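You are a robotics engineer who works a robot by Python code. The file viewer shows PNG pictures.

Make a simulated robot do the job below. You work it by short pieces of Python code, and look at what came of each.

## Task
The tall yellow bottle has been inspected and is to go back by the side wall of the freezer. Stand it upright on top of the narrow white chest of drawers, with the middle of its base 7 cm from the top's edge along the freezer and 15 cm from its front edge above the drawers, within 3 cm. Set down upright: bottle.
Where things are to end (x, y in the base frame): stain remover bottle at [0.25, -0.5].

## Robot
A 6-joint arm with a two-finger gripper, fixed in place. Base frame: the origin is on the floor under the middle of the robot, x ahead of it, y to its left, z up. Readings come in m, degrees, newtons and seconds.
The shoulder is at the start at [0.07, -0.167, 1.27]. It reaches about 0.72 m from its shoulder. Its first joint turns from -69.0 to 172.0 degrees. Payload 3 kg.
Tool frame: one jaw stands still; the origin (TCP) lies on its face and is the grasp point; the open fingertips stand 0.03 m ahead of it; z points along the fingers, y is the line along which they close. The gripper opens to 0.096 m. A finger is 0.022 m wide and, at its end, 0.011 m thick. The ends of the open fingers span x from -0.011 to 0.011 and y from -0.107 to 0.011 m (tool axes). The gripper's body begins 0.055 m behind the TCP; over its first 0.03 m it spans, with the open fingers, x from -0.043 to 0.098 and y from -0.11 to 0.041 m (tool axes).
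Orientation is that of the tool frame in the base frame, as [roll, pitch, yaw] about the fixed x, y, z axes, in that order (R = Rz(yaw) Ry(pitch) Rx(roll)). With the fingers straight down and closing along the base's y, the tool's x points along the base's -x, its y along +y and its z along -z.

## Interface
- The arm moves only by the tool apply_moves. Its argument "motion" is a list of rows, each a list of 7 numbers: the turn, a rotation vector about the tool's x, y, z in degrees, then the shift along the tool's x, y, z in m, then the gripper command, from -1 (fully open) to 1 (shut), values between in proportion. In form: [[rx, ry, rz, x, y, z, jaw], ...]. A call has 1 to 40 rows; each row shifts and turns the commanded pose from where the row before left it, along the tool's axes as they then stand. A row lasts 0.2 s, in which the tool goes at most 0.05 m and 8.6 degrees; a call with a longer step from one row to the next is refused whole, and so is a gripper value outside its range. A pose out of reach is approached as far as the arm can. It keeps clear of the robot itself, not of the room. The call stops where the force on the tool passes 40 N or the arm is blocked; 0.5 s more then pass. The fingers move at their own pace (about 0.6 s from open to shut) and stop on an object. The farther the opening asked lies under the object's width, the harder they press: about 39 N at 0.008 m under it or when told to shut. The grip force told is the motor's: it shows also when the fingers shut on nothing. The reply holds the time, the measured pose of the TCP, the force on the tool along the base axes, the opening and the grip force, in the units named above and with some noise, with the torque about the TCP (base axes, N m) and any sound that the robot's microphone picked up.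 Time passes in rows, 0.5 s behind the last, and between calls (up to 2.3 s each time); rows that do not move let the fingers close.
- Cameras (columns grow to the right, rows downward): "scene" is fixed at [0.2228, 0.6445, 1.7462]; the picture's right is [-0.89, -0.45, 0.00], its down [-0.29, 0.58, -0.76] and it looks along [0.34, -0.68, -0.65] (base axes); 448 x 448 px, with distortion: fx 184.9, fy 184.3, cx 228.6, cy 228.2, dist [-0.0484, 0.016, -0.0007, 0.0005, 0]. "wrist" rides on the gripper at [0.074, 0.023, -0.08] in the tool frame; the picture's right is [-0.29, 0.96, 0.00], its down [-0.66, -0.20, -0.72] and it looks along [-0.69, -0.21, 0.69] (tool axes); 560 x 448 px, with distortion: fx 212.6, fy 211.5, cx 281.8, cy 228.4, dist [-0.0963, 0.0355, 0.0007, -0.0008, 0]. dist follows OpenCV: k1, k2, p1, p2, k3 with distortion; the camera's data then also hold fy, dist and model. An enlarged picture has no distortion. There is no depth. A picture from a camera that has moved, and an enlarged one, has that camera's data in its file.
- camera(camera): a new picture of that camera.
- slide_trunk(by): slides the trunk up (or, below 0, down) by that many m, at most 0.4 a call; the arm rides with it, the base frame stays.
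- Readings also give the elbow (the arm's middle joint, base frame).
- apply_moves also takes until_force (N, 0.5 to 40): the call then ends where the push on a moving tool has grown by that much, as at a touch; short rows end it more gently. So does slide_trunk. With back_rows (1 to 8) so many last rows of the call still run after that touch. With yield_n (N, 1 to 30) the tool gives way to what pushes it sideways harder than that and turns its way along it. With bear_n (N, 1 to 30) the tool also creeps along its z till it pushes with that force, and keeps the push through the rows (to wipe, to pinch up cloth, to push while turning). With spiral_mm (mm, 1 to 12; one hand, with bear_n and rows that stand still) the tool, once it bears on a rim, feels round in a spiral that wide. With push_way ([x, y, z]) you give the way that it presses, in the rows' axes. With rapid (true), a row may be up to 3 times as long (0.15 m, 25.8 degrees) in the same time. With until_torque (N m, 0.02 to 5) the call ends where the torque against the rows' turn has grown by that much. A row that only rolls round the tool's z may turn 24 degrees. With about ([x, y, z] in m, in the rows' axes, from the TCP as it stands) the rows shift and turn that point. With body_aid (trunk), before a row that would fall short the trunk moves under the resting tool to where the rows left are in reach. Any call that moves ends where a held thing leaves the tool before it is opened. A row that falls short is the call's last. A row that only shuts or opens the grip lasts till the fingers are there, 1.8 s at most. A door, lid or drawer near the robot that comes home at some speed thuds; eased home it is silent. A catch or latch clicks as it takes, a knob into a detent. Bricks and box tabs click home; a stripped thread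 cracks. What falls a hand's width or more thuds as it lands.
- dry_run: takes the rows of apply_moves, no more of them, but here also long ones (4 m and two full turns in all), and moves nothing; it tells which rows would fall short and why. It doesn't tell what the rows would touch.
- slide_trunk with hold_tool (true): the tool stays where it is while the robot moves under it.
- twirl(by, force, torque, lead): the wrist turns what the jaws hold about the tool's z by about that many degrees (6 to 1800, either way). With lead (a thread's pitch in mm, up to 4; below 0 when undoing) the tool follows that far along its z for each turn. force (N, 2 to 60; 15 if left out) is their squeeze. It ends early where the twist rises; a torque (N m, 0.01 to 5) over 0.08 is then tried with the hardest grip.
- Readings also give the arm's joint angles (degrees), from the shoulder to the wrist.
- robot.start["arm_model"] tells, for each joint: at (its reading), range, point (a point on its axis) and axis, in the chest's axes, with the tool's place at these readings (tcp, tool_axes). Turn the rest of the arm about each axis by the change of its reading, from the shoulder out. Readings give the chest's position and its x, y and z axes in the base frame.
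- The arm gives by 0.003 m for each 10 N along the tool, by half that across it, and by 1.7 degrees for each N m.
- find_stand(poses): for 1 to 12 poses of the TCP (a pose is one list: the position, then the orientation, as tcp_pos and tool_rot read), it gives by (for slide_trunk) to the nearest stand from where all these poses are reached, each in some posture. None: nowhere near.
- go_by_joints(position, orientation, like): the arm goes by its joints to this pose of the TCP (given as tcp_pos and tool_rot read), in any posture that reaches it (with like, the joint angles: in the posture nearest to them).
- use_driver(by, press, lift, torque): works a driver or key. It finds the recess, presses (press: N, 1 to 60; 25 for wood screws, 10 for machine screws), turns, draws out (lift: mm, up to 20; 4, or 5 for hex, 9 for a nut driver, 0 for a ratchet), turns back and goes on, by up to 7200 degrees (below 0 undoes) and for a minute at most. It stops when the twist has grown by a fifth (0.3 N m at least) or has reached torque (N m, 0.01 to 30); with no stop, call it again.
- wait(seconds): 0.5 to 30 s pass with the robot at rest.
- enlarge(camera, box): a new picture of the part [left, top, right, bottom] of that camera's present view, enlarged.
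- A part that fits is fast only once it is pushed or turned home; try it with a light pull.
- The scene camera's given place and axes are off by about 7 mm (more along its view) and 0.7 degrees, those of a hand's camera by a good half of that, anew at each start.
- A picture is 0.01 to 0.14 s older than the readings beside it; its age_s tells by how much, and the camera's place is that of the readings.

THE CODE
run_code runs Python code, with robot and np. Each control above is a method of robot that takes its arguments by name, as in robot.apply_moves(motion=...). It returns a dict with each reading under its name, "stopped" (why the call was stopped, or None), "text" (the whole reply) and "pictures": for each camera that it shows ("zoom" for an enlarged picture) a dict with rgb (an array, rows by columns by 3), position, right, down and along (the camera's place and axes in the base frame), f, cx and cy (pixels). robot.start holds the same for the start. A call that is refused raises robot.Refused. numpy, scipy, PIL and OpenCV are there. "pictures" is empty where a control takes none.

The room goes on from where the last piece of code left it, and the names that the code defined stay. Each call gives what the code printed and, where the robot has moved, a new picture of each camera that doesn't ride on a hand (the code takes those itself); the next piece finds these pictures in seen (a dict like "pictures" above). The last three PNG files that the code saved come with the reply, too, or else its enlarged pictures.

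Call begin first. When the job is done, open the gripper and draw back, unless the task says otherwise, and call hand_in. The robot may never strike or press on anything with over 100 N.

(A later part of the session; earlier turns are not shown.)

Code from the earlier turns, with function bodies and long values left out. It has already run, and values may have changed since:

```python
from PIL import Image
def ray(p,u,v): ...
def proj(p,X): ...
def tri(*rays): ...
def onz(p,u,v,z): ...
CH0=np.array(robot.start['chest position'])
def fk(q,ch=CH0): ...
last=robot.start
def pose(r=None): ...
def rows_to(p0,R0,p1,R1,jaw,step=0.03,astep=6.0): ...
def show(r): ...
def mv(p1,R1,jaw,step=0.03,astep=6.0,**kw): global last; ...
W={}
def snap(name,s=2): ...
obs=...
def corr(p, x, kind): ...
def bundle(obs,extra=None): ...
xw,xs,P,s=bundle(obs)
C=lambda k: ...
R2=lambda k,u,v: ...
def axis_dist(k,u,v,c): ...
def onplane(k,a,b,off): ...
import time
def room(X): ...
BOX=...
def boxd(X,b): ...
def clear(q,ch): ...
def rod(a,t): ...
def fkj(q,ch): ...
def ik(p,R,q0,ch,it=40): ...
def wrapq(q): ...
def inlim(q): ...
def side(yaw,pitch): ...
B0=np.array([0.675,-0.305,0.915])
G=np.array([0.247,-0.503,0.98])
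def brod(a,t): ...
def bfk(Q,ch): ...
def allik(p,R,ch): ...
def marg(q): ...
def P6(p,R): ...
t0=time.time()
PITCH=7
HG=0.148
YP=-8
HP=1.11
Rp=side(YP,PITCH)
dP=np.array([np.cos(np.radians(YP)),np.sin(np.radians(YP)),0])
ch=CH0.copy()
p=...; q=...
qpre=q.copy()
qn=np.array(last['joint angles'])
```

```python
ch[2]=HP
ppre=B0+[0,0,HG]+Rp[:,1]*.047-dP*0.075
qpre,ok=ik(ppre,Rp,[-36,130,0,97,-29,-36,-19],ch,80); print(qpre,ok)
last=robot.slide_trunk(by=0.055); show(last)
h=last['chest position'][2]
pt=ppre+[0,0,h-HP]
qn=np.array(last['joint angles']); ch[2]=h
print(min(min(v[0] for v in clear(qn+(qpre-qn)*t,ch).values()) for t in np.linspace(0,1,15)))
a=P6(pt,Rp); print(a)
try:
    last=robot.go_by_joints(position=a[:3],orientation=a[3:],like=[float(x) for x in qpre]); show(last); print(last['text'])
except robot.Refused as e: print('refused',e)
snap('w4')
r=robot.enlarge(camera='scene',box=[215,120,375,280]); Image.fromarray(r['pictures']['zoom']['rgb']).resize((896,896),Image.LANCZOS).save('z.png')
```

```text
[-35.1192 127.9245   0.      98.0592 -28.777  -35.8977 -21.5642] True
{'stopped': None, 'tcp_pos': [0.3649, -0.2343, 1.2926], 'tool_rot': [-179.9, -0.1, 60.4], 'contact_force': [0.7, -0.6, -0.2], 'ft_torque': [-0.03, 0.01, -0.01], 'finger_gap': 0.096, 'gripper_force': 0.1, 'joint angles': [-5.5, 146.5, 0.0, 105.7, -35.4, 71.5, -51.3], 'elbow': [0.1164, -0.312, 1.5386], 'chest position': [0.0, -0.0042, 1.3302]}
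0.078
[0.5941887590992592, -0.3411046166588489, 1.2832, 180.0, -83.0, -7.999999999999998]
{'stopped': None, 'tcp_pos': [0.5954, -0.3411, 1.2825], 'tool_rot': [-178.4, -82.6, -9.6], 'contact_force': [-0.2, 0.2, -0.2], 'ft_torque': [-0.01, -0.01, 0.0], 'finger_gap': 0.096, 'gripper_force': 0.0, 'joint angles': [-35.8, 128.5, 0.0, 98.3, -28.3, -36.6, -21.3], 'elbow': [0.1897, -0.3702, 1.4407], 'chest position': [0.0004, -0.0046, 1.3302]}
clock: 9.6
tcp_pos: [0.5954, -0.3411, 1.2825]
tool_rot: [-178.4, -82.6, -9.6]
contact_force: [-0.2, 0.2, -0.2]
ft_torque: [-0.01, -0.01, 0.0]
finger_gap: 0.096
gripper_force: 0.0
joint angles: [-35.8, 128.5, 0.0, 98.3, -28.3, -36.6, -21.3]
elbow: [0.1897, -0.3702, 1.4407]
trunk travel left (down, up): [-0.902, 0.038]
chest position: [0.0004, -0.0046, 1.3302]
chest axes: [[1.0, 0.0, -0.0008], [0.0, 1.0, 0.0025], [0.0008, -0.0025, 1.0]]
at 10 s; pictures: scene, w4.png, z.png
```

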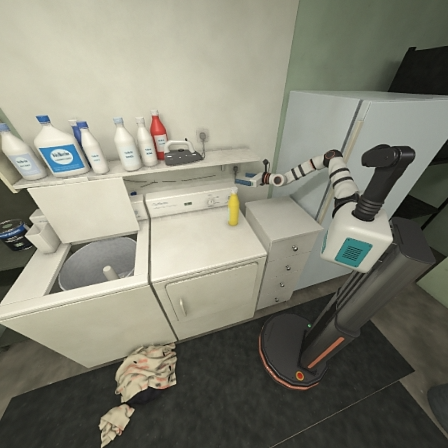

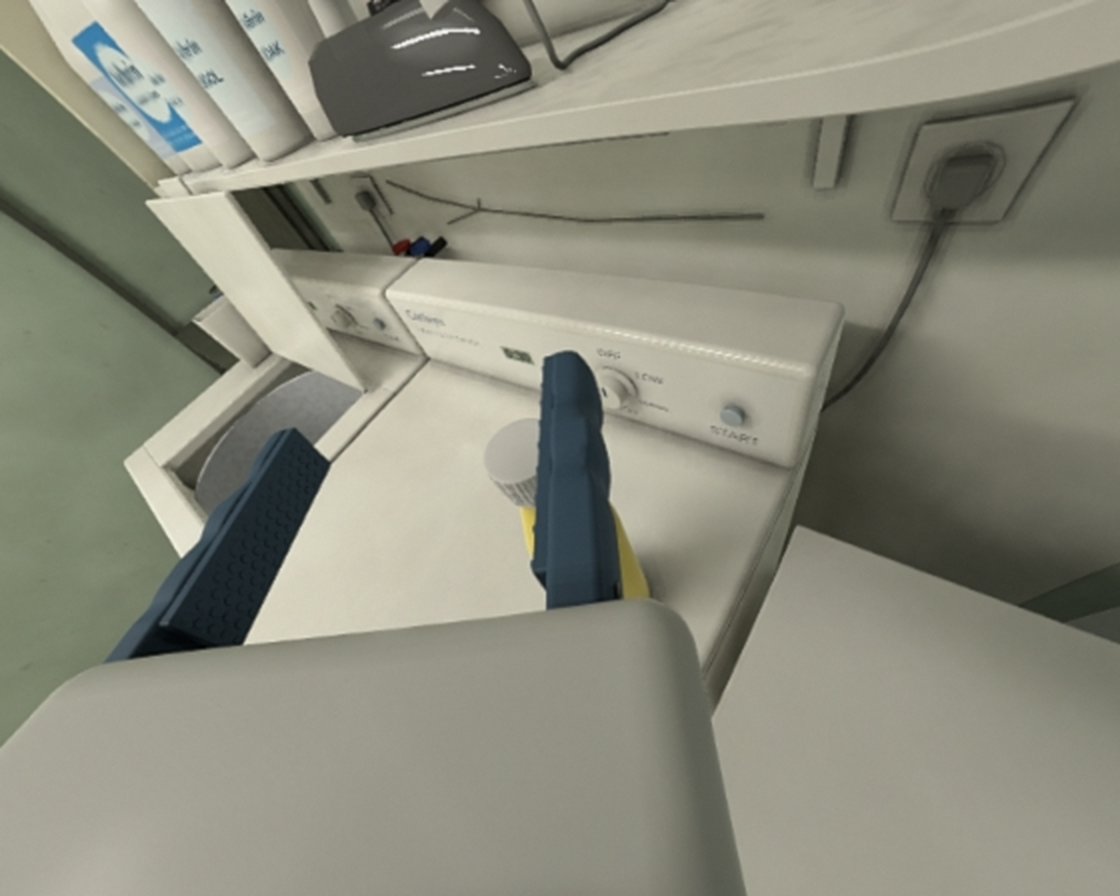

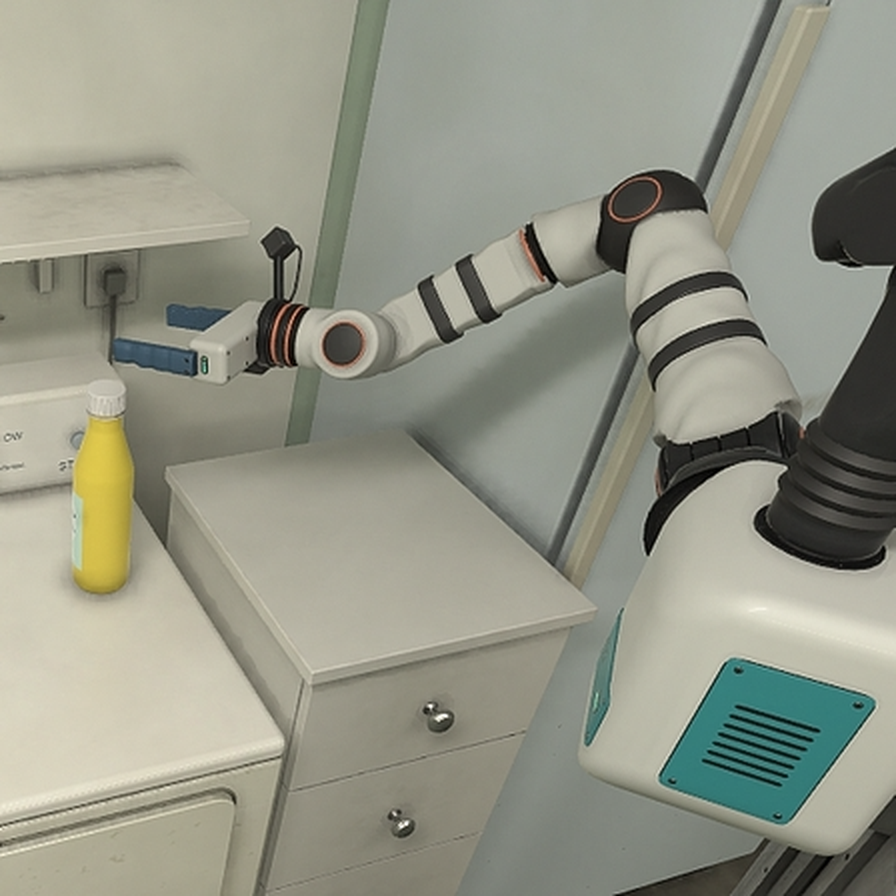

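```python
from PIL import ImageDraw
def overlay(name,cam,pts,s=2):
    im=Image.fromarray(W[name]['rgb']); im=im.resize((im.width*s,im.height*s),Image.LANCZOS); d=ImageDraw.Draw(im)
    for x,y in (proj(cam,pts)+.5)*s-.5: d.ellipse([x-1.2,y-1.2,x+1.2,y+1.2],fill='red')
    im.save(name+'_o.png')
def bottle_pts(b):
    t=np.linspace(0,2*np.pi,24,endpoint=False)
    return np.vstack([np.stack([b[0]+r*np.cos(t),b[1]+r*np.sin(t),0*t+b[2]+z],1) for r,z in((.037,.005),(.037,.17),(.023,.275))])
overlay('w4',C('w4'),np.vstack([bottle_pts(B0),P['BL'],P['start']]))
last=robot.slide_trunk(by=-0.12,until_force=8); show(last)
snap('w5'); overlay('w5',C('w5'),np.vstack([bottle_pts(B0),P['BL'],P['start']]))
r=robot.enlarge(camera='scene',box=[215,160,305,250]); Image.fromarray(r['pictures']['zoom']['rgb']).resize((896,896),Image.LANCZOS).save('z.png')
import os; os.remove('w5.png')
```

```text
{'stopped': None, 'tcp_pos': [0.5955, -0.3413, 1.164], 'tool_rot': [-179.7, -82.7, -8.2], 'contact_force': [0.4, -0.4, 0.3], 'ft_torque': [0.0, -0.01, 0.01], 'finger_gap': 0.096, 'gripper_force': 0.1, 'joint angles': [-36.3, 128.7, 0.0, 98.1, -28.6, -36.8, -21.0], 'elbow': [0.189, -0.3722, 1.3239], 'chest position': [0.0012, -0.0032, 1.212]}
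at 18 s; pictures: scene, w4_o.png, w5_o.png, z.png
```

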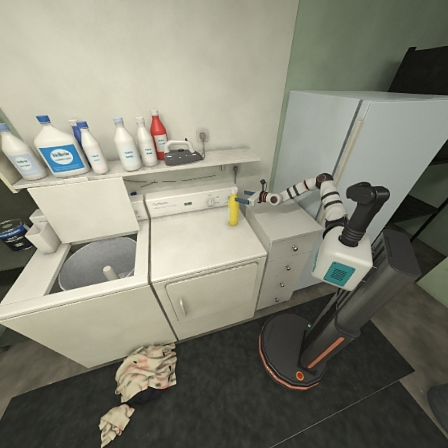

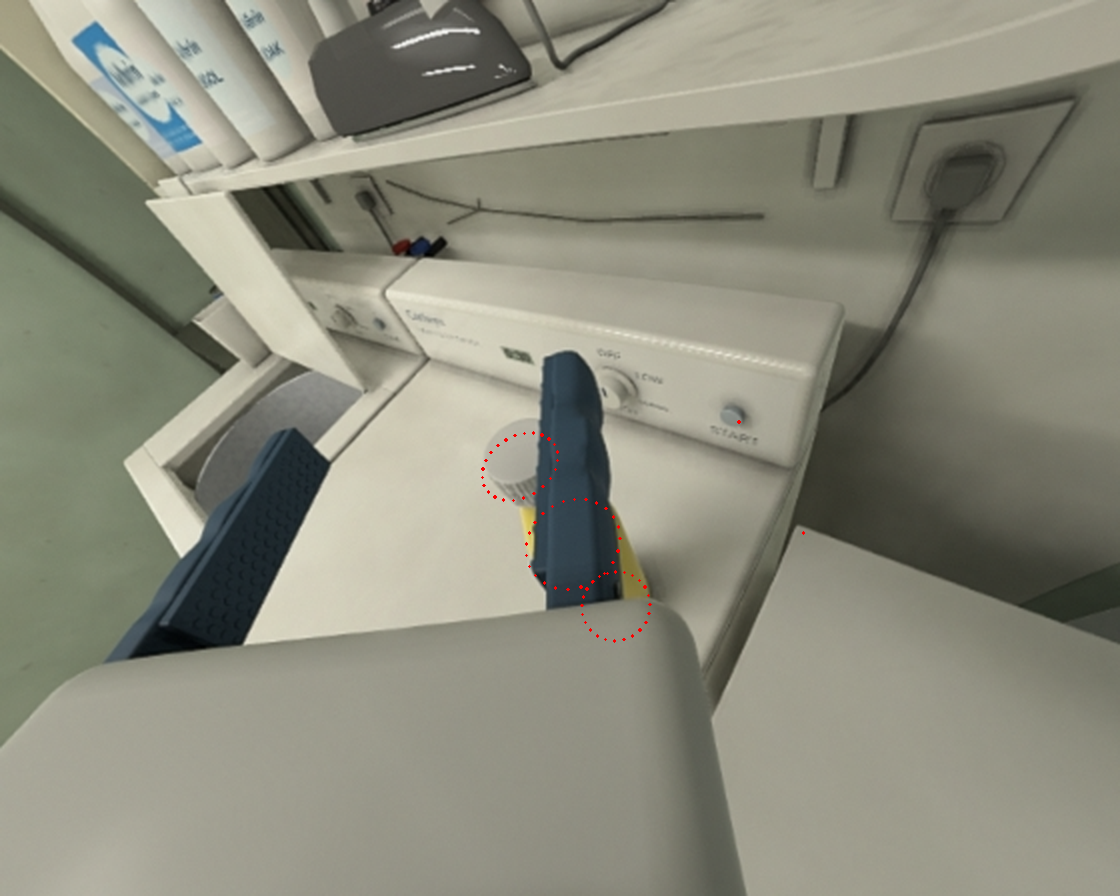

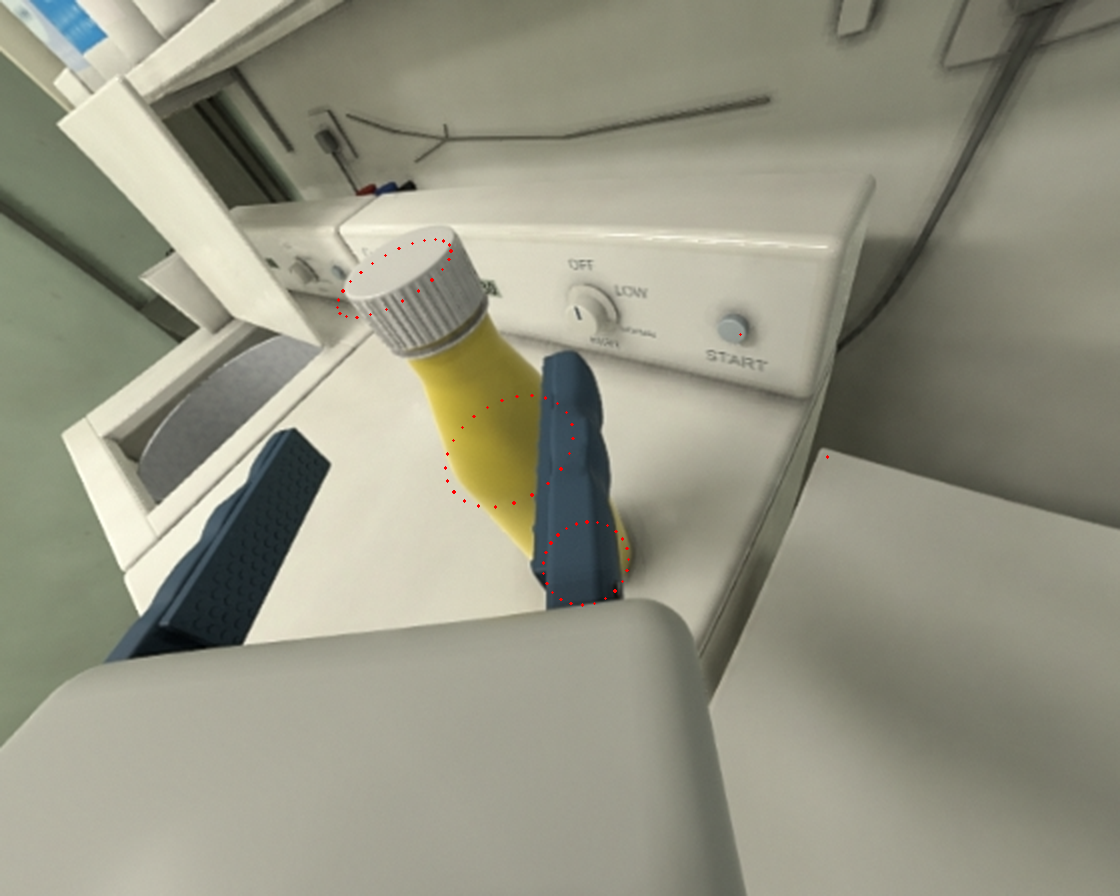

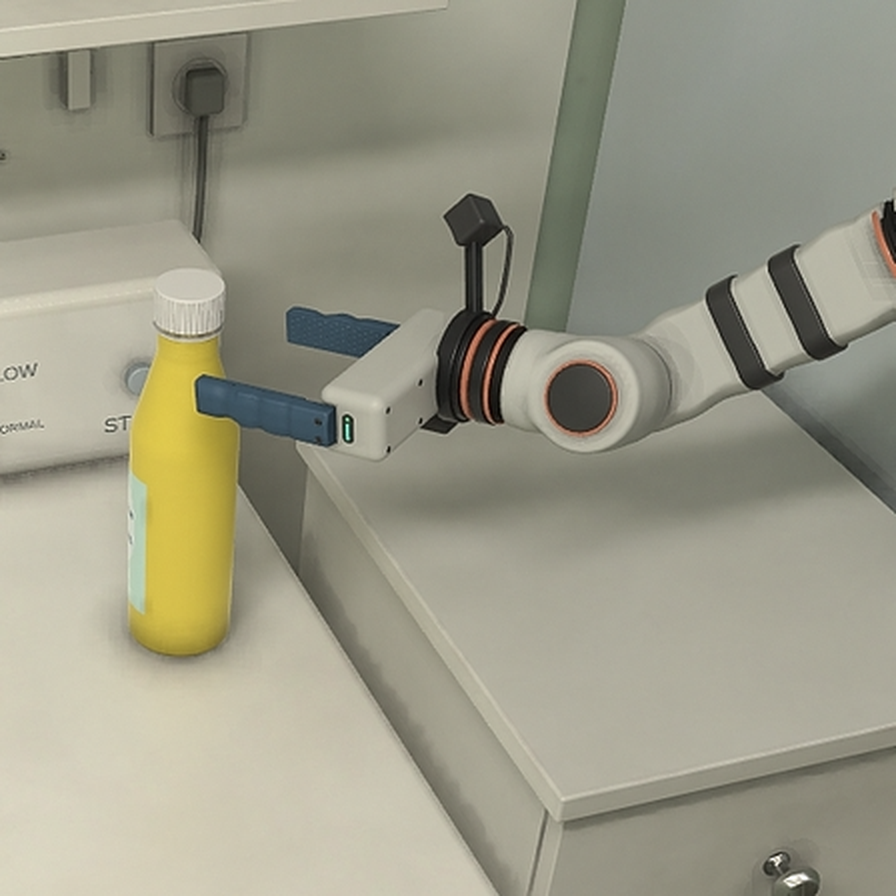

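```python
obs['BL'].update({'w4':(798,526),'w5':(822,449)})
obs['start'].update({'w4':(733,414),'w5':(733,327)})
obs['cap'].update({'w4':(523,453),'w5':(398,263)})
xw,xs,P,s=bundle(obs)
c=P['cap']
print([axis_dist('w5',*a,c) for a in [(455,470),(500,522),(412,366),(490,318),(628,530)]])
pp,RR=pose()
print((proj(C('w5'),np.array([pp+RR@np.array(a) for a in [(.011,-.096,.03),(-.011,-.096,.03),(.011,0,.03),(-.011,0,.03),(.011,.011,.03)]]))+.25)*2)
last=robot.slide_trunk(by=-0.098,until_force=6); show(last)
snap('w6'); overlay('w6',C('w6'),np.vstack([bottle_pts([c[0],c[1],c[2]-.275]),P['BL'],P['start']])); os.remove('w6.png')
r=robot.enlarge(camera='scene',box=[215,170,305,260]); Image.fromarray(r['pictures']['zoom']['rgb']).resize((896,896),Image.LANCZOS).save('z.png')
```

```text
cost 20.595529871548347 wrist [ 0.0037 -0.0012 -0.0063] [0.3439 0.3707 0.0181] scene [-0.0003  0.001   0.0027] [-0.7676  0.1817  0.8384]
FL [ 0.3572 -0.1818  0.9834] [0.0007 0.0007 0.0026]
FR [ 0.0904 -0.4502  0.9836] [0.0023 0.0025 0.0027]
BL [ 0.6697 -0.4946  0.9834] [0.002  0.0018 0.0026]
BR [ 0.4023 -0.7635  0.9833] [0.0015 0.0045 0.0028]
cap [ 0.6785 -0.3063  1.192 ] [0.0017 0.0007 0.0011]
start [ 0.8096 -0.4932  0.9895] [0.0041 0.0024 0.0037]
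led [-0.0722 -0.1788  0.2552] [0.0045 0.0032 0.0106]
estop [-0.0738  0.1774  0.2531] [0.0043 0.0039 0.0098]
[(0.0342, 1.0925), (0.0348, 1.0331), (0.019, 1.1539), (0.0203, 1.1546), (0.0417, 0.9322)]
[[288.8127 421.771 ]
 [327.8251 461.2308]
 [536.518  351.3505]
 [557.894  404.4408]
 [570.8353 342.165 ]]
{'stopped': None, 'tcp_pos': [0.594, -0.3403, 1.0661], 'tool_rot': [-179.4, -82.7, -8.6], 'contact_force': [0.5, 0.0, -0.1], 'ft_torque': [-0.01, 0.02, -0.01], 'finger_gap': 0.096, 'gripper_force': 0.0, 'joint angles': [-35.8, 128.4, 0.0, 98.5, -28.3, -36.7, -21.6], 'elbow': [0.1897, -0.3709, 1.224], 'chest position': [0.0015, -0.0032, 1.113]}
at 24 s; pictures: scene, w6_o.png, z.png
```

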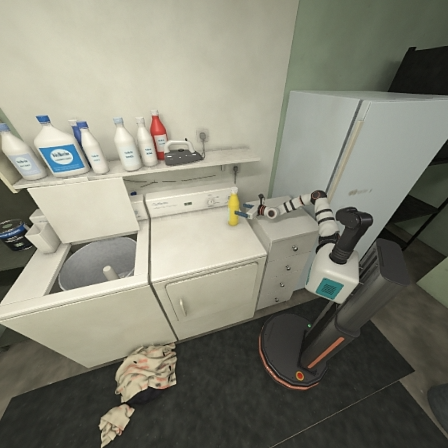

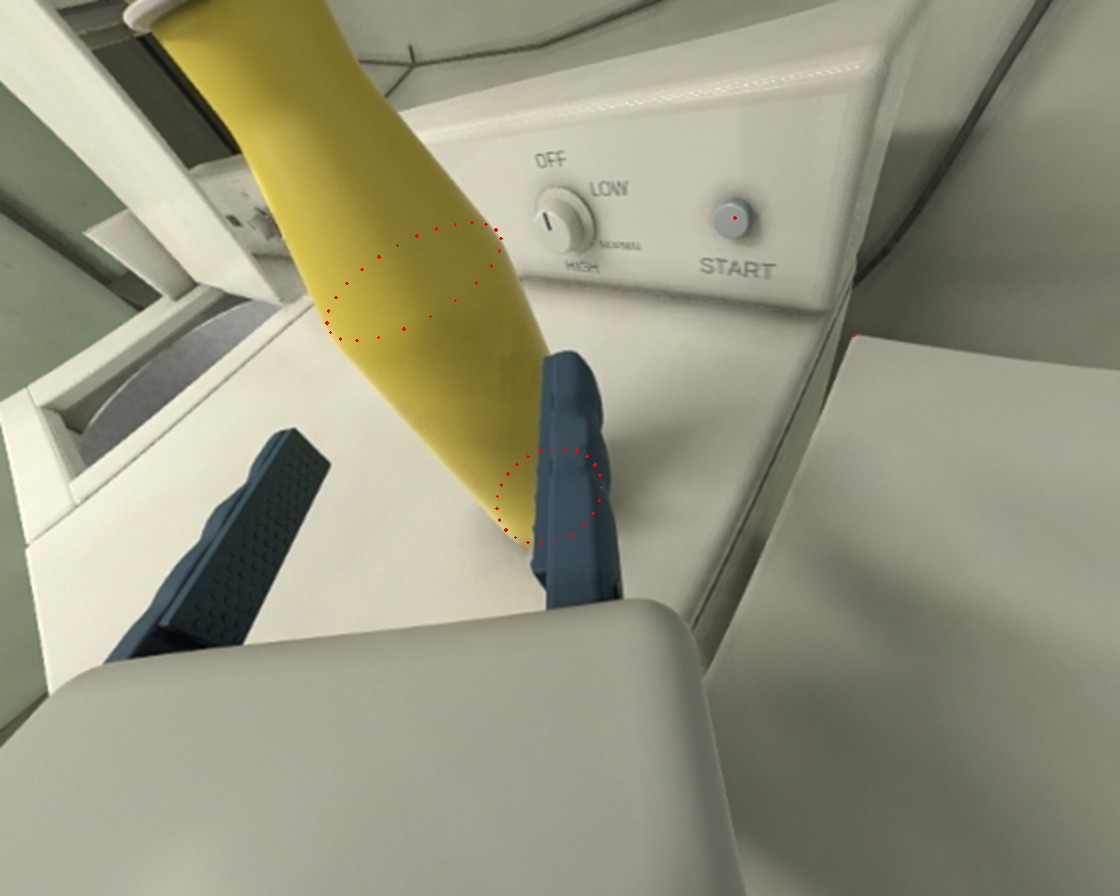

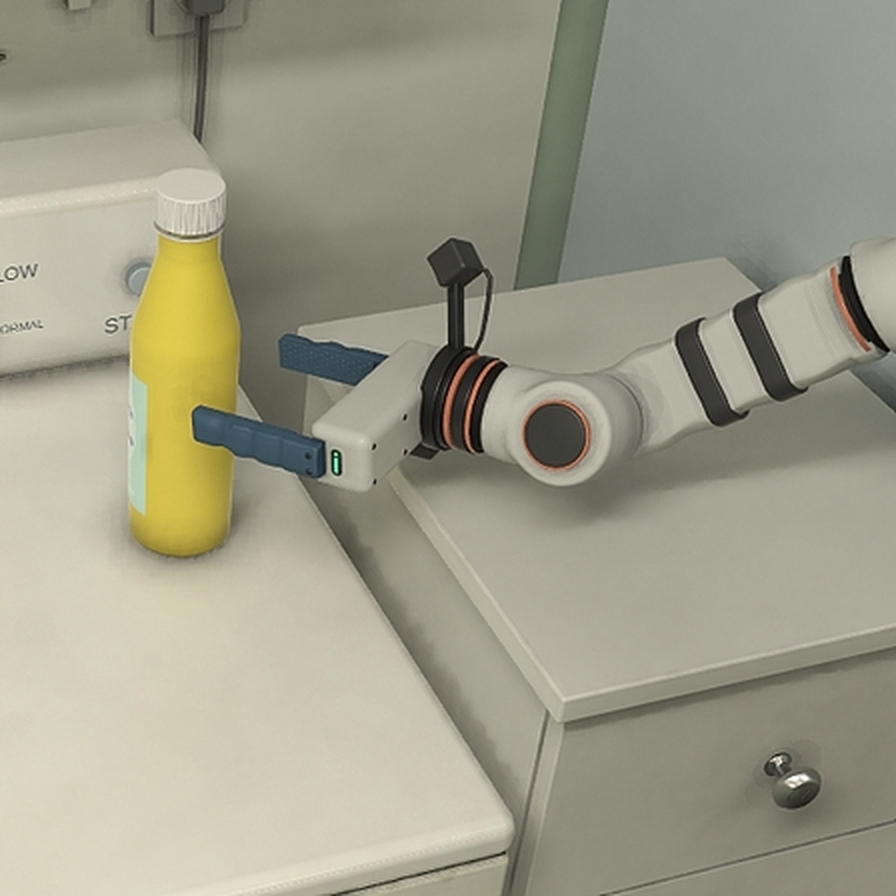

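```python
B0=np.array([c[0],c[1],c[2]-.275]); print(B0)
pg=np.array([B0[0],B0[1],1.066])+Rp[:,1]*.046-dP*0.001
p0,R0=pose(); rows=rows_to(p0,R0,pg,Rp,-1,0.01)
print(pg, robot.dry_run(motion=rows)['text'])
ch=np.array(last['chest position']); print(ik(pg,Rp,last['joint angles'],ch), ik(pg-Rp[:,1]*.009,Rp,last['joint angles'],ch))
```

```text
[ 0.6785 -0.3063  0.917 ]
[ 0.6711 -0.3517  1.066 ] every row is in reach
(array([-50.6895, 145.2652,   0.    ,  70.6655, -36.9174, -27.3002,
         9.2946]), True) (array([-50.6368, 146.2866,   0.    ,  72.0095, -33.9768, -28.1556,
         7.055 ]), True)
at 24 s; pictures: scene
```

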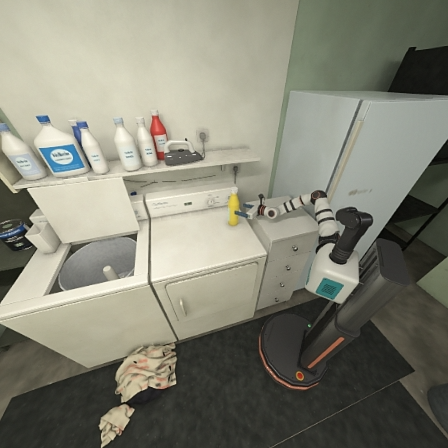

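```python
mv(pg-dP*0.002,Rp,-1,step=0.006,until_force=3)
snap('w7'); overlay('w7',C('w7'),np.vstack([bottle_pts(B0),P['BL'],P['start']])); os.remove('w7.png')
r=robot.enlarge(camera='scene',box=[205,170,285,250]); Image.fromarray(r['pictures']['zoom']['rgb']).resize((896,896),Image.LANCZOS).save('z.png')
pp,RR=pose(); print('bottle axis in tool',RR.T@(np.array([B0[0],B0[1],pp[2]])-pp))
```

```text
{'stopped': None, 'tcp_pos': [0.6686, -0.3529, 1.0664], 'tool_rot': [-179.4, -83.1, -8.6], 'contact_force': [-0.9, 0.3, 0.1], 'ft_torque': [-0.01, 0.05, -0.01], 'finger_gap': 0.096, 'gripper_force': 0.1, 'joint angles': [-50.6, 144.9, 0.0, 71.9, -36.0, -28.5, 7.8], 'elbow': [0.2534, -0.3207, 1.2245], 'chest position': [0.0019, -0.0031, 1.113]}
bottle axis in tool [ 0.0003 -0.0476  0.0033]
at 28 s; pictures: scene, w7_o.png, z.png
```

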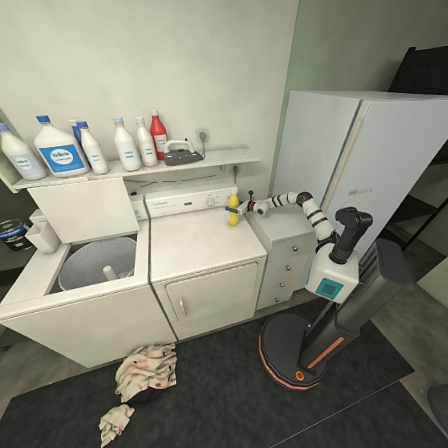

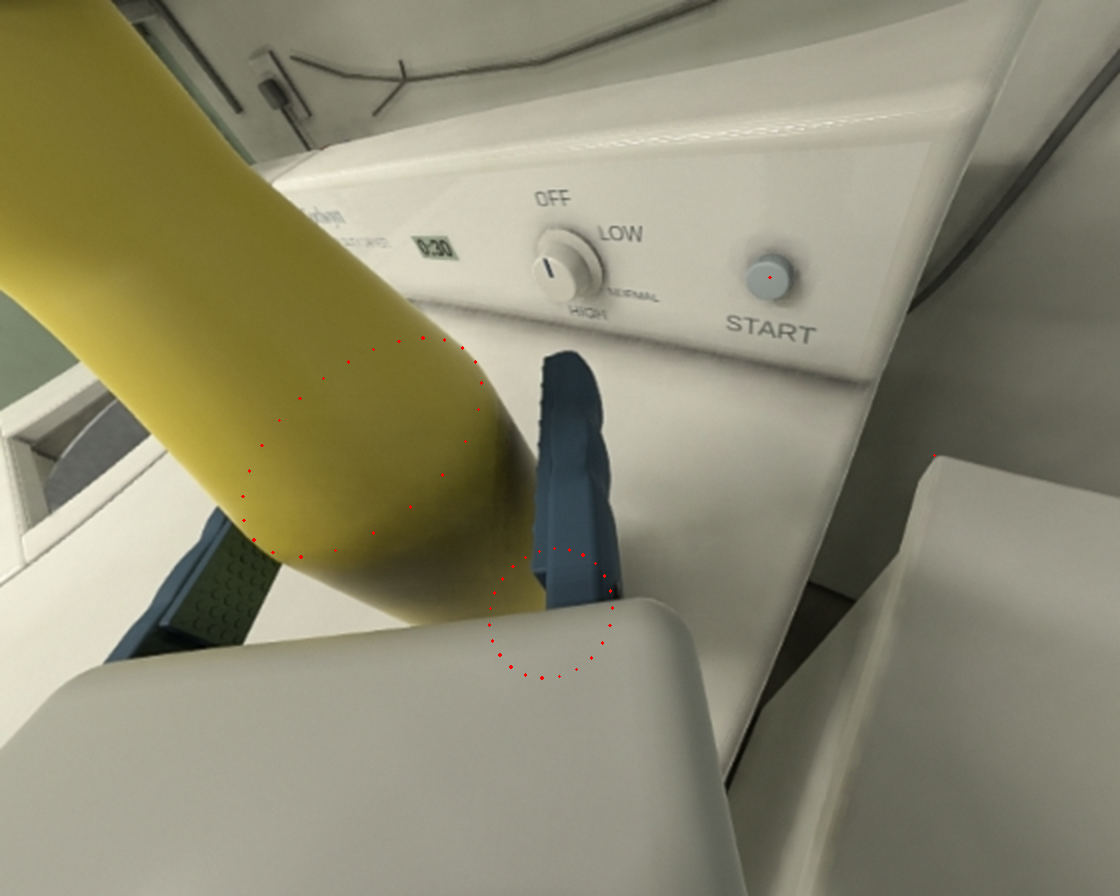

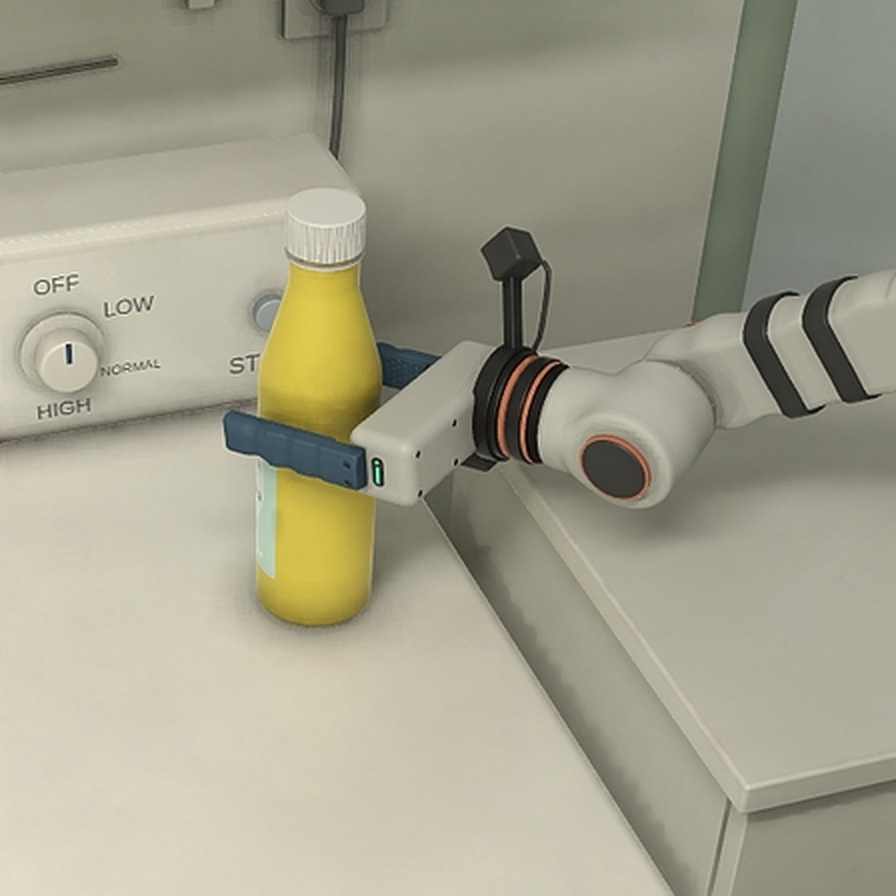

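```python
last=robot.apply_moves(motion=[[0,0,0,0,-0.003,0,-1]]*3,until_force=2); show(last)
last=robot.apply_moves(motion=[[0,0,0,0,0,0,j] for j in(-0.85,-0.75,-0.67,-0.6,-0.53,-0.46,-0.38,-0.3,-0.2,-0.2,-0.2)]); show(last)
snap('w8'); overlay('w8',C('w8'),np.vstack([bottle_pts(B0),P['BL'],P['start']])); os.remove('w8.png')
r=robot.enlarge(camera='scene',box=[205,170,285,250]); Image.fromarray(r['pictures']['zoom']['rgb']).resize((896,896),Image.LANCZOS).save('z.png')
pp,RR=pose(); print('bottle axis in tool',RR.T@(np.array([B0[0],B0[1],pp[2]])-pp))
```

```text
{'stopped': None, 'tcp_pos': [0.67, -0.3439, 1.0643], 'tool_rot': [-179.4, -83.0, -8.7], 'contact_force': [0.0, 0.3, -0.5], 'ft_torque': [0.02, 0.02, -0.01], 'finger_gap': 0.096, 'gripper_force': 0.2, 'joint angles': [-51.0, 146.2, 0.0, 72.7, -33.2, -29.2, 6.2], 'elbow': [0.2581, -0.312, 1.223], 'chest position': [0.0019, -0.003, 1.113]}
{'stopped': None, 'tcp_pos': [0.6705, -0.3441, 1.0647], 'tool_rot': [179.3, -83.1, -7.3], 'contact_force': [0.1, 2.1, 0.4], 'ft_torque': [0.16, 0.04, -0.06], 'finger_gap': 0.074, 'gripper_force': 38.0, 'joint angles': [-50.9, 146.1, 0.0, 73.0, -33.0, -29.5, 5.6], 'elbow': [0.2561, -0.3136, 1.2255], 'chest position': [0.0007, -0.0019, 1.1133]}
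bottle axis in tool [ 0.0004 -0.0386  0.0027]
at 33 s; pictures: scene, w8_o.png, z.png
```

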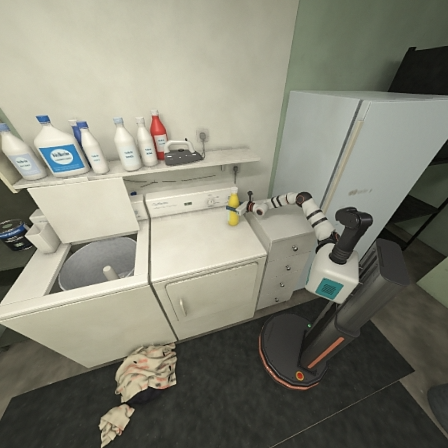

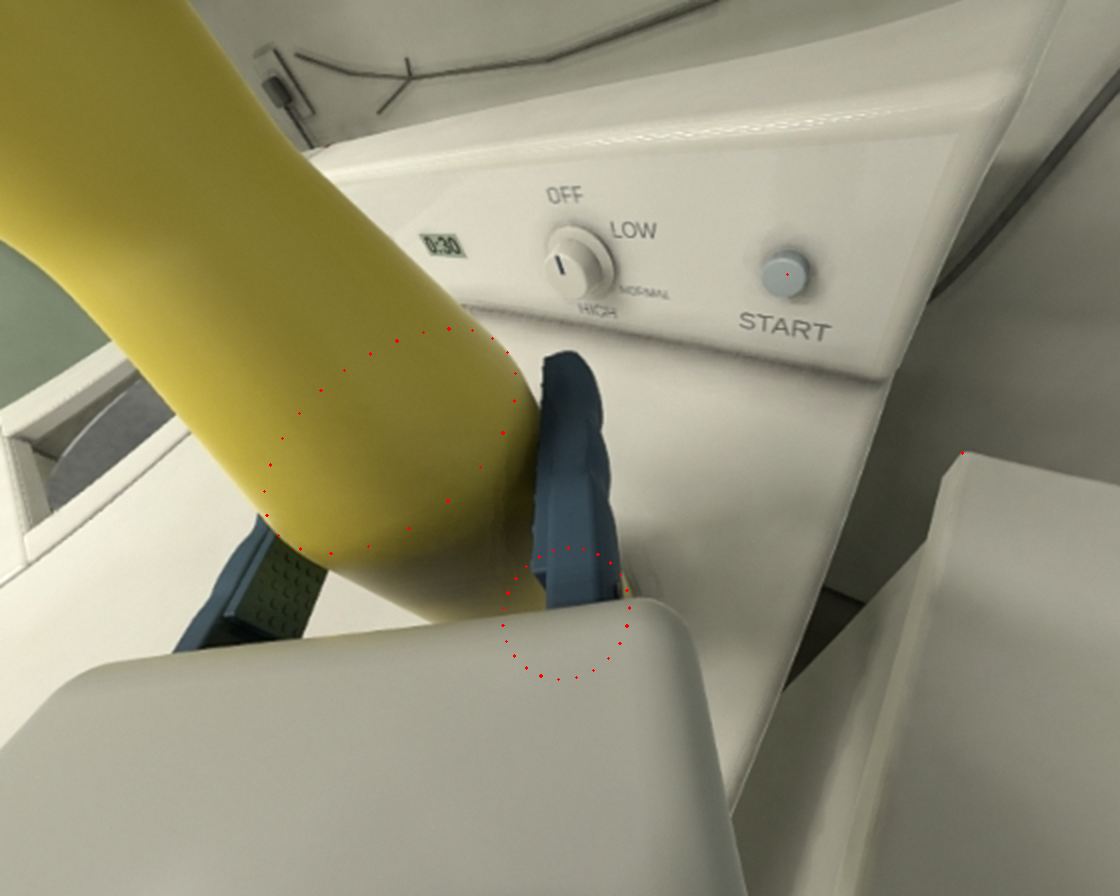

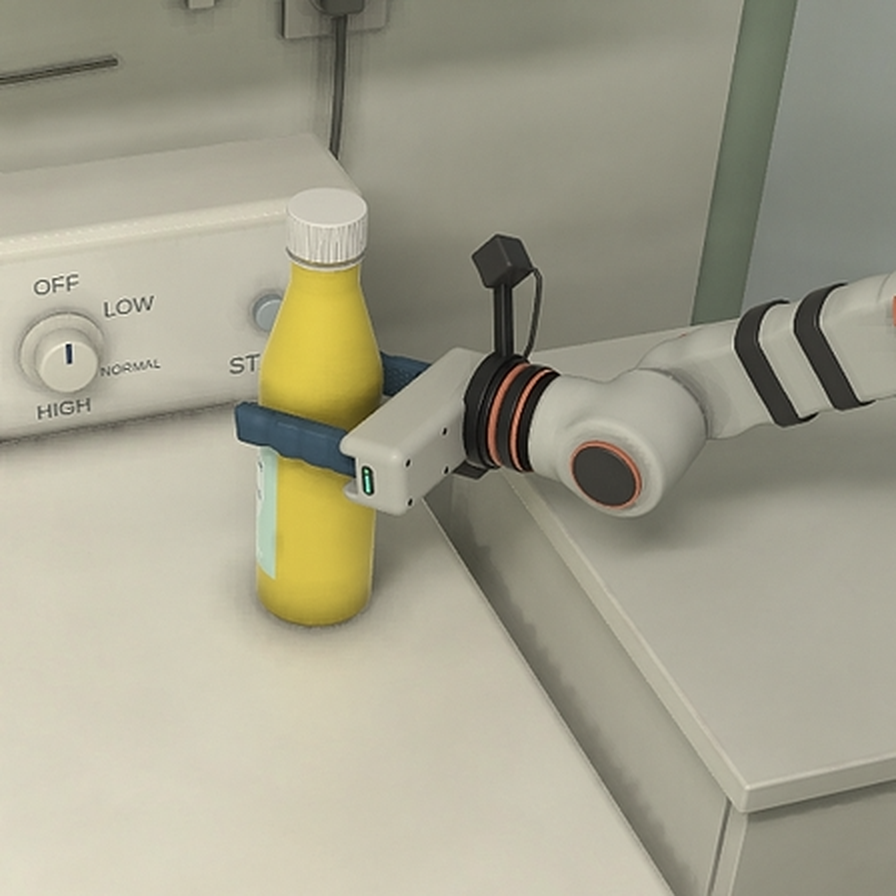

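```python
JAW=-0.2
pgr,Rgr=pose(); BT=Rgr.T@(B0-pgr); BT[1]=-0.0375; print('base in tool',BT)
last=robot.slide_trunk(by=0.03); show(last)
last=robot.wait(seconds=0.6); show(last)
last=robot.slide_trunk(by=0.15); show(last)
snap('w9')
r=robot.enlarge(camera='scene',box=[195,140,305,250]); Image.fromarray(r['pictures']['zoom']['rgb']).resize((896,896),Image.LANCZOS).save('z.png')
```

```text
base in tool [-0.1463 -0.0375  0.0204]
{'stopped': None, 'tcp_pos': [0.6724, -0.3443, 1.0936], 'tool_rot': [176.0, -82.9, -4.1], 'contact_force': [0.1, -0.5, -5.2], 'ft_torque': [-0.21, 0.04, 0.01], 'finger_gap': 0.074, 'gripper_force': 38.0, 'joint angles': [-50.5, 146.1, 0.0, 73.0, -33.1, -29.0, 5.3], 'elbow': [0.2533, -0.3118, 1.2527], 'chest position': [0.0037, -0.0027, 1.14]}
{'stopped': None, 'tcp_pos': [0.6708, -0.3448, 1.0936], 'tool_rot': [179.0, -83.2, -7.0], 'contact_force': [0.6, -0.5, -6.5], 'ft_torque': [-0.26, 0.04, 0.01], 'finger_gap': 0.074, 'gripper_force': 37.7, 'joint angles': [-50.4, 145.9, 0.0, 73.1, -33.4, -29.2, 5.8], 'elbow': [0.2534, -0.3156, 1.2533], 'chest position': [0.0034, -0.0024, 1.1401]}
{'stopped': None, 'tcp_pos': [0.6718, -0.3438, 1.2438], 'tool_rot': [178.9, -83.2, -6.9], 'contact_force': [-0.6, -0.3, -7.0], 'ft_torque': [-0.22, 0.0, 0.04], 'finger_gap': 0.074, 'gripper_force': 37.5, 'joint angles': [-50.7, 146.1, 0.0, 73.0, -33.3, -29.4, 5.8], 'elbow': [0.2542, -0.3132, 1.4034], 'chest position': [0.0037, -0.003, 1.2905]}
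at 37 s; pictures: scene, w9.png, z.png
```

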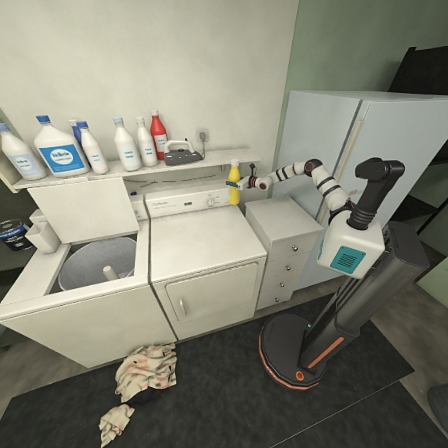

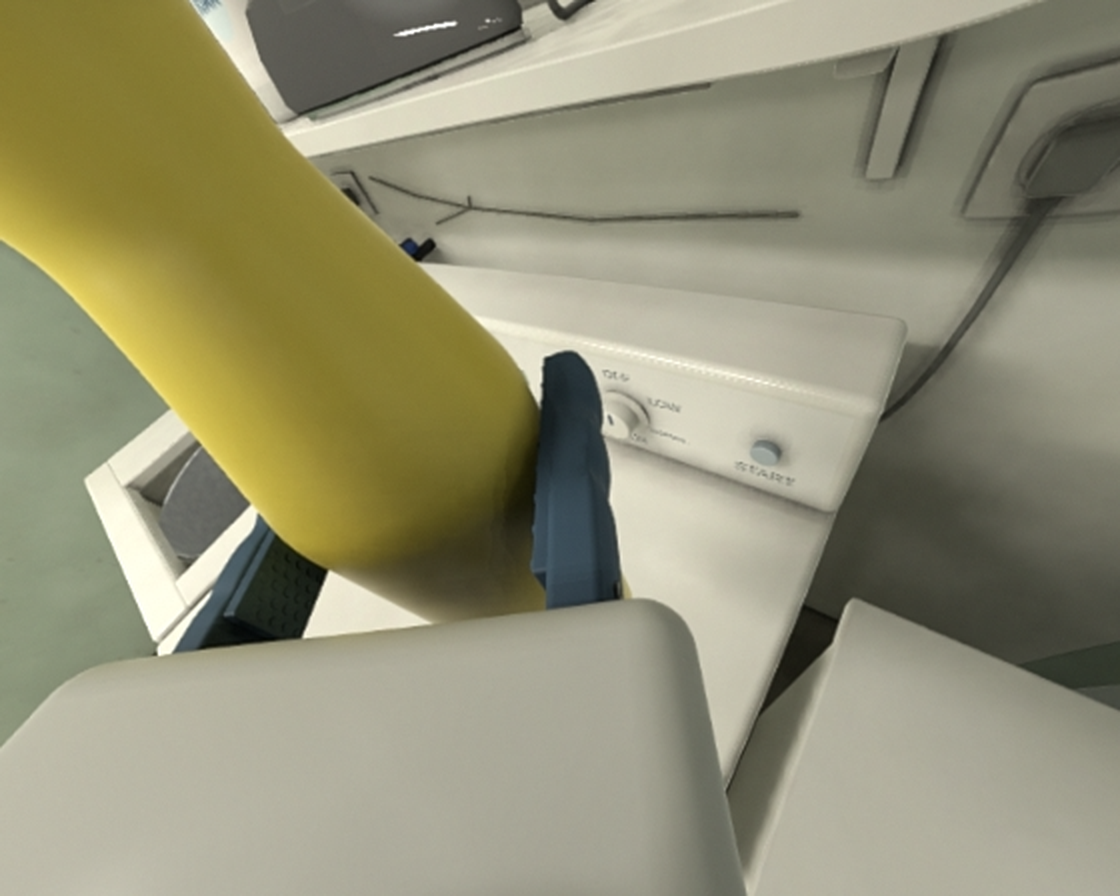

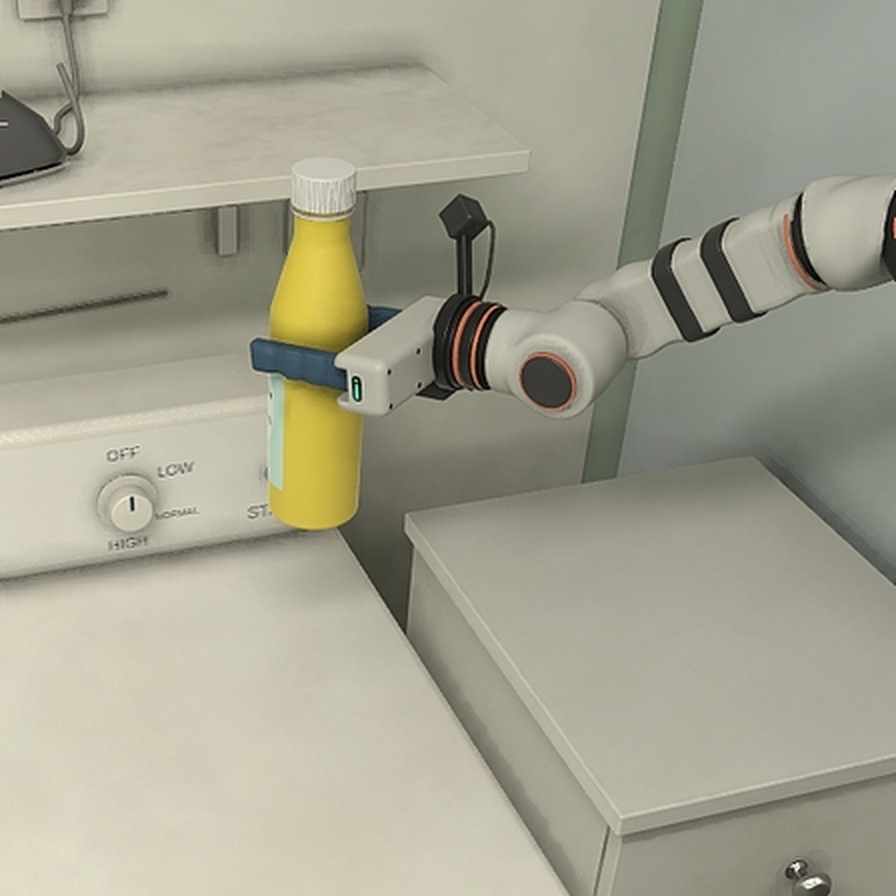

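```python
FR=P['FR'].copy()
Ue=(P['BL']-P['FL'])+(P['BR']-P['FR']);Ue[2]=0;U=Ue/np.linalg.norm(Ue);V=np.array([U[1],-U[0],0])
Gm=FR+.15*U-.07*V; print('measured goal',Gm,U)
G=np.array([0.248,-0.504,0.9835])
BOX['chest']=([-0.03,-0.38,0],[0.44,0,0.984])
for h in(1.30,1.315,1.33):
  ch=CH0.copy();ch[2]=h
  for yaw in(-128,-135,-142,-150):
    R=side(yaw,PITCH); p=G-R@BT; d=np.array([np.cos(np.radians(yaw)),np.sin(np.radians(yaw)),0])
    q=np.array([-57,132,0,111,97,-108,0.]); out=[]
    for back,lat in((0,0),(0,.009),(.04,.009),(.08,.009),(.11,.009)):
        q,ok=ik(p-d*back+R[:,1]*lat,R,q,ch,80); cl=clear(q,ch)
        out.append('(%d,%d,%d,%d,%d)%.3f/%.3f'%(q[0],q[1],q[3],q[4],q[5],cl['upper'][0],cl['hand'][0]) if ok else '--')
    print(h,yaw,*out)
```

```text
measured goal [ 0.2459 -0.507   0.9836] [ 0.7061 -0.7081  0.    ]
1.3 -128 (-43,110,124,71,-127)0.028/0.049 (-42,107,126,70,-130)0.018/0.048 (-50,136,125,93,-109)0.128/0.088 (-54,155,121,107,-96)0.208/0.101 (-57,167,118,117,-90)0.239/0.101
1.3 -135 (-47,122,118,86,-117)0.071/0.055 (-46,121,121,86,-119)0.065/0.055 (-53,142,117,102,-104)0.157/0.095 (-57,157,112,114,-97)0.214/0.101 (-60,165,107,122,-94)0.237/0.101
1.3 -142 (-50,129,112,97,-112)0.103/0.047 (-50,129,114,98,-112)0.100/0.048 (-56,145,109,110,-103)0.173/0.088 (-60,157,102,120,-99)0.216/0.101 (-64,164,96,126,-99)0.234/0.101
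1.3 -150 (-55,135,104,107,-109)0.129/0.038 (-54,135,106,108,-109)0.128/0.040 (-60,147,99,118,-104)0.185/0.079 (-65,157,90,126,-104)0.217/0.101 (-69,162,82,130,-105)0.231/0.101
1.315 -128 (-48,116,122,75,-120)0.051/0.049 (-47,114,125,74,-123)0.041/0.048 (-54,138,123,94,-105)0.144/0.088 (-58,157,120,108,-94)0.214/0.101 (-60,167,116,117,-89)0.240/0.101
1.315 -135 (-52,126,117,88,-112)0.090/0.055 (-51,125,119,88,-114)0.085/0.055 (-56,144,116,103,-101)0.168/0.095 (-60,158,110,115,-95)0.218/0.101 (-63,166,105,122,-93)0.238/0.101
1.315 -142 (-55,132,110,99,-108)0.118/0.047 (-54,132,112,99,-108)0.116/0.048 (-59,147,107,111,-100)0.182/0.088 (-64,158,100,121,-98)0.219/0.101 (-67,164,94,127,-98)0.236/0.101
1.315 -150 (-59,137,102,109,-106)0.142/0.038 (-58,137,104,109,-106)0.141/0.040 (-63,149,97,119,-102)0.191/0.079 (-68,157,88,127,-102)0.219/0.101 (-72,162,80,131,-104)0.233/0.101
1.33 -128 (-53,121,121,78,-114)0.073/0.049 (-53,119,123,78,-116)0.065/0.048 (-58,141,121,95,-101)0.159/0.088 (-61,158,118,108,-92)0.219/0.101 (-63,168,114,117,-88)0.242/0.101
1.33 -135 (-56,129,115,90,-108)0.108/0.055 (-55,128,117,90,-108)0.104/0.055 (-60,146,114,104,-98)0.178/0.095 (-64,159,108,115,-93)0.222/0.101 (-66,167,103,122,-92)0.240/0.101
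1.33 -142 (-59,135,108,100,-104)0.133/0.047 (-58,134,110,101,-104)0.132/0.048 (-63,148,105,112,-98)0.190/0.088 (-67,159,98,121,-96)0.223/0.101 (-70,165,92,127,-97)0.237/0.101
1.33 -150 (-63,139,100,110,-102)0.154/0.038 (-62,139,102,111,-102)0.154/0.040 (-67,150,95,120,-100)0.197/0.079 (-71,158,85,127,-101)0.222/0.101 (-75,163,77,132,-103)0.234/0.101
at 37 s; pictures: none, as the robot has not moved
```

```python
h=1.32; ch=CH0.copy();ch[2]=h
for yaw in(-135,-142):
  R0_=side(yaw,PITCH); p=G-R0_@BT; d=np.array([np.cos(np.radians(yaw)),np.sin(np.radians(yaw)),0])
  for pit in(7,20):
   R=side(yaw,pit)
   for up in(0,.03,.06,.09,.12,.15):
    q=np.array([-57,132,0,111,97,-108,0.]); out=[]
    for back in(0,.02,.04,.06,.08,.10):
        q,ok=ik(p-d*back+R[:,1]*.009+[0,0,up],R,q,ch,80); cl=clear(q,ch)
        out.append('%s(%d,%d,%d)%.2f'%('*' if inlim(q) else ' ',q[0],q[1],q[5],cl['upper'][0]) if ok else '--')
    print(yaw,pit,up,*out)
```

```text
-135 7 0 *(-52,126,-112)0.09 *(-55,136,-105)0.14 *(-58,144,-100)0.17  (-60,152,-96)0.20  (-61,158,-94)0.22  (-63,164,-93)0.23
-135 7 0.03  (-43,118,-123)0.05 *(-47,130,-113)0.10 *(-50,141,-106)0.15  (-53,149,-101)0.18  (-55,156,-98)0.21  (-57,162,-96)0.23
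-135 7 0.06  (-32,108,-136)0.02  (-38,125,-122)0.07 *(-43,137,-113)0.12  (-46,147,-106)0.17  (-48,155,-102)0.20  (-51,161,-99)0.22
-135 7 0.09  (-21,96,-151)-0.01  (-30,119,-131)0.05  (-35,134,-119)0.10 *(-39,144,-112)0.15  (-42,153,-106)0.19  (-45,160,-103)0.22
-135 7 0.12  (-13,86,-161)-0.01  (-22,115,-139)0.03  (-28,131,-125)0.08  (-33,143,-116)0.13  (-36,152,-110)0.17  (-39,159,-106)0.21
-135 7 0.15  (-8,84,-164)-0.00  (-15,113,-146)0.02  (-22,130,-130)0.07  (-27,142,-121)0.12  (-31,151,-114)0.16  (-34,159,-110)0.20
-135 20 0  (-35,105,-122)0.01 *(-41,122,-109)0.06 *(-45,134,-99)0.12 *(-49,144,-93)0.16  (-51,152,-88)0.19  (-53,159,-85)0.22
-135 20 0.03  (-21,87,-142)-0.01  (-32,114,-119)0.03 *(-38,130,-107)0.09 *(-41,141,-99)0.14  (-45,150,-93)0.18  (-47,158,-89)0.21
-135 20 0.06  (-10,70,-156)0.01  (-23,107,-130)0.01 *(-30,126,-114)0.07 *(-35,139,-104)0.12  (-38,149,-97)0.16  (-41,157,-93)0.20
-135 20 0.09 --  (-14,102,-141)-0.00  (-23,124,-120)0.05 *(-28,138,-109)0.10  (-32,148,-102)0.15  (-36,157,-97)0.19
-135 20 0.12 --  (-6,99,-147)-0.00  (-17,123,-125)0.04 *(-23,137,-113)0.10  (-27,148,-106)0.14  (-30,156,-100)0.18
-135 20 0.15  (5,72,-163)0.01  (-2,103,-149)0.00  (-12,125,-128)0.04  (-18,138,-117)0.09  (-22,149,-109)0.14  (-26,157,-104)0.18
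-142 7 0 *(-55,133,-107)0.12 *(-58,141,-102)0.16  (-60,147,-99)0.18  (-63,153,-98)0.20  (-65,158,-97)0.22  (-67,163,-97)0.23
-142 7 0.03  (-47,127,-115)0.09 *(-50,136,-109)0.13 *(-53,144,-105)0.17  (-56,151,-102)0.19  (-58,157,-100)0.21  (-60,161,-100)0.23
-142 7 0.06  (-38,121,-125)0.06  (-43,133,-116)0.11 *(-46,142,-110)0.15  (-49,149,-106)0.18  (-52,155,-104)0.20  (-55,160,-103)0.22
-142 7 0.09  (-29,115,-134)0.03  (-35,129,-123)0.08  (-40,139,-116)0.13  (-43,147,-111)0.17  (-46,154,-108)0.20  (-49,159,-107)0.22
-142 7 0.12  (-21,110,-144)0.02  (-28,126,-130)0.07  (-33,137,-121)0.11  (-37,146,-116)0.15  (-41,153,-112)0.18  (-44,159,-110)0.21
-142 7 0.15  (-13,107,-151)0.01  (-22,125,-135)0.06  (-27,137,-126)0.10  (-32,145,-120)0.14  (-35,152,-116)0.17  (-39,158,-114)0.20
-142 20 0 *(-40,118,-111)0.05 *(-45,130,-102)0.10 *(-49,139,-96)0.14  (-52,147,-92)0.18  (-55,154,-90)0.20  (-57,159,-89)0.22
-142 20 0.03  (-30,110,-123)0.02 *(-37,125,-110)0.07 *(-42,136,-102)0.12 *(-45,145,-97)0.16  (-48,152,-94)0.19  (-51,158,-92)0.21
-142 20 0.06  (-20,102,-136)0.00  (-29,122,-118)0.05 *(-35,134,-108)0.10 *(-39,143,-102)0.14  (-43,151,-98)0.18  (-46,157,-96)0.21
-142 20 0.09  (-9,93,-149)-0.01  (-22,119,-125)0.04 *(-29,132,-114)0.09 *(-33,142,-107)0.13  (-37,150,-102)0.17  (-40,156,-100)0.20
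-142 20 0.12  (-1,87,-159)-0.01  (-16,119,-130)0.03  (-23,132,-118)0.08 *(-28,142,-111)0.12  (-32,150,-106)0.16  (-35,156,-104)0.19
-142 20 0.15  (1,94,-158)-0.01  (-11,120,-133)0.03  (-18,133,-122)0.07  (-23,142,-115)0.12  (-27,150,-110)0.15  (-31,156,-107)0.18
at 37 s; pictures: none, as the robot has not moved
```

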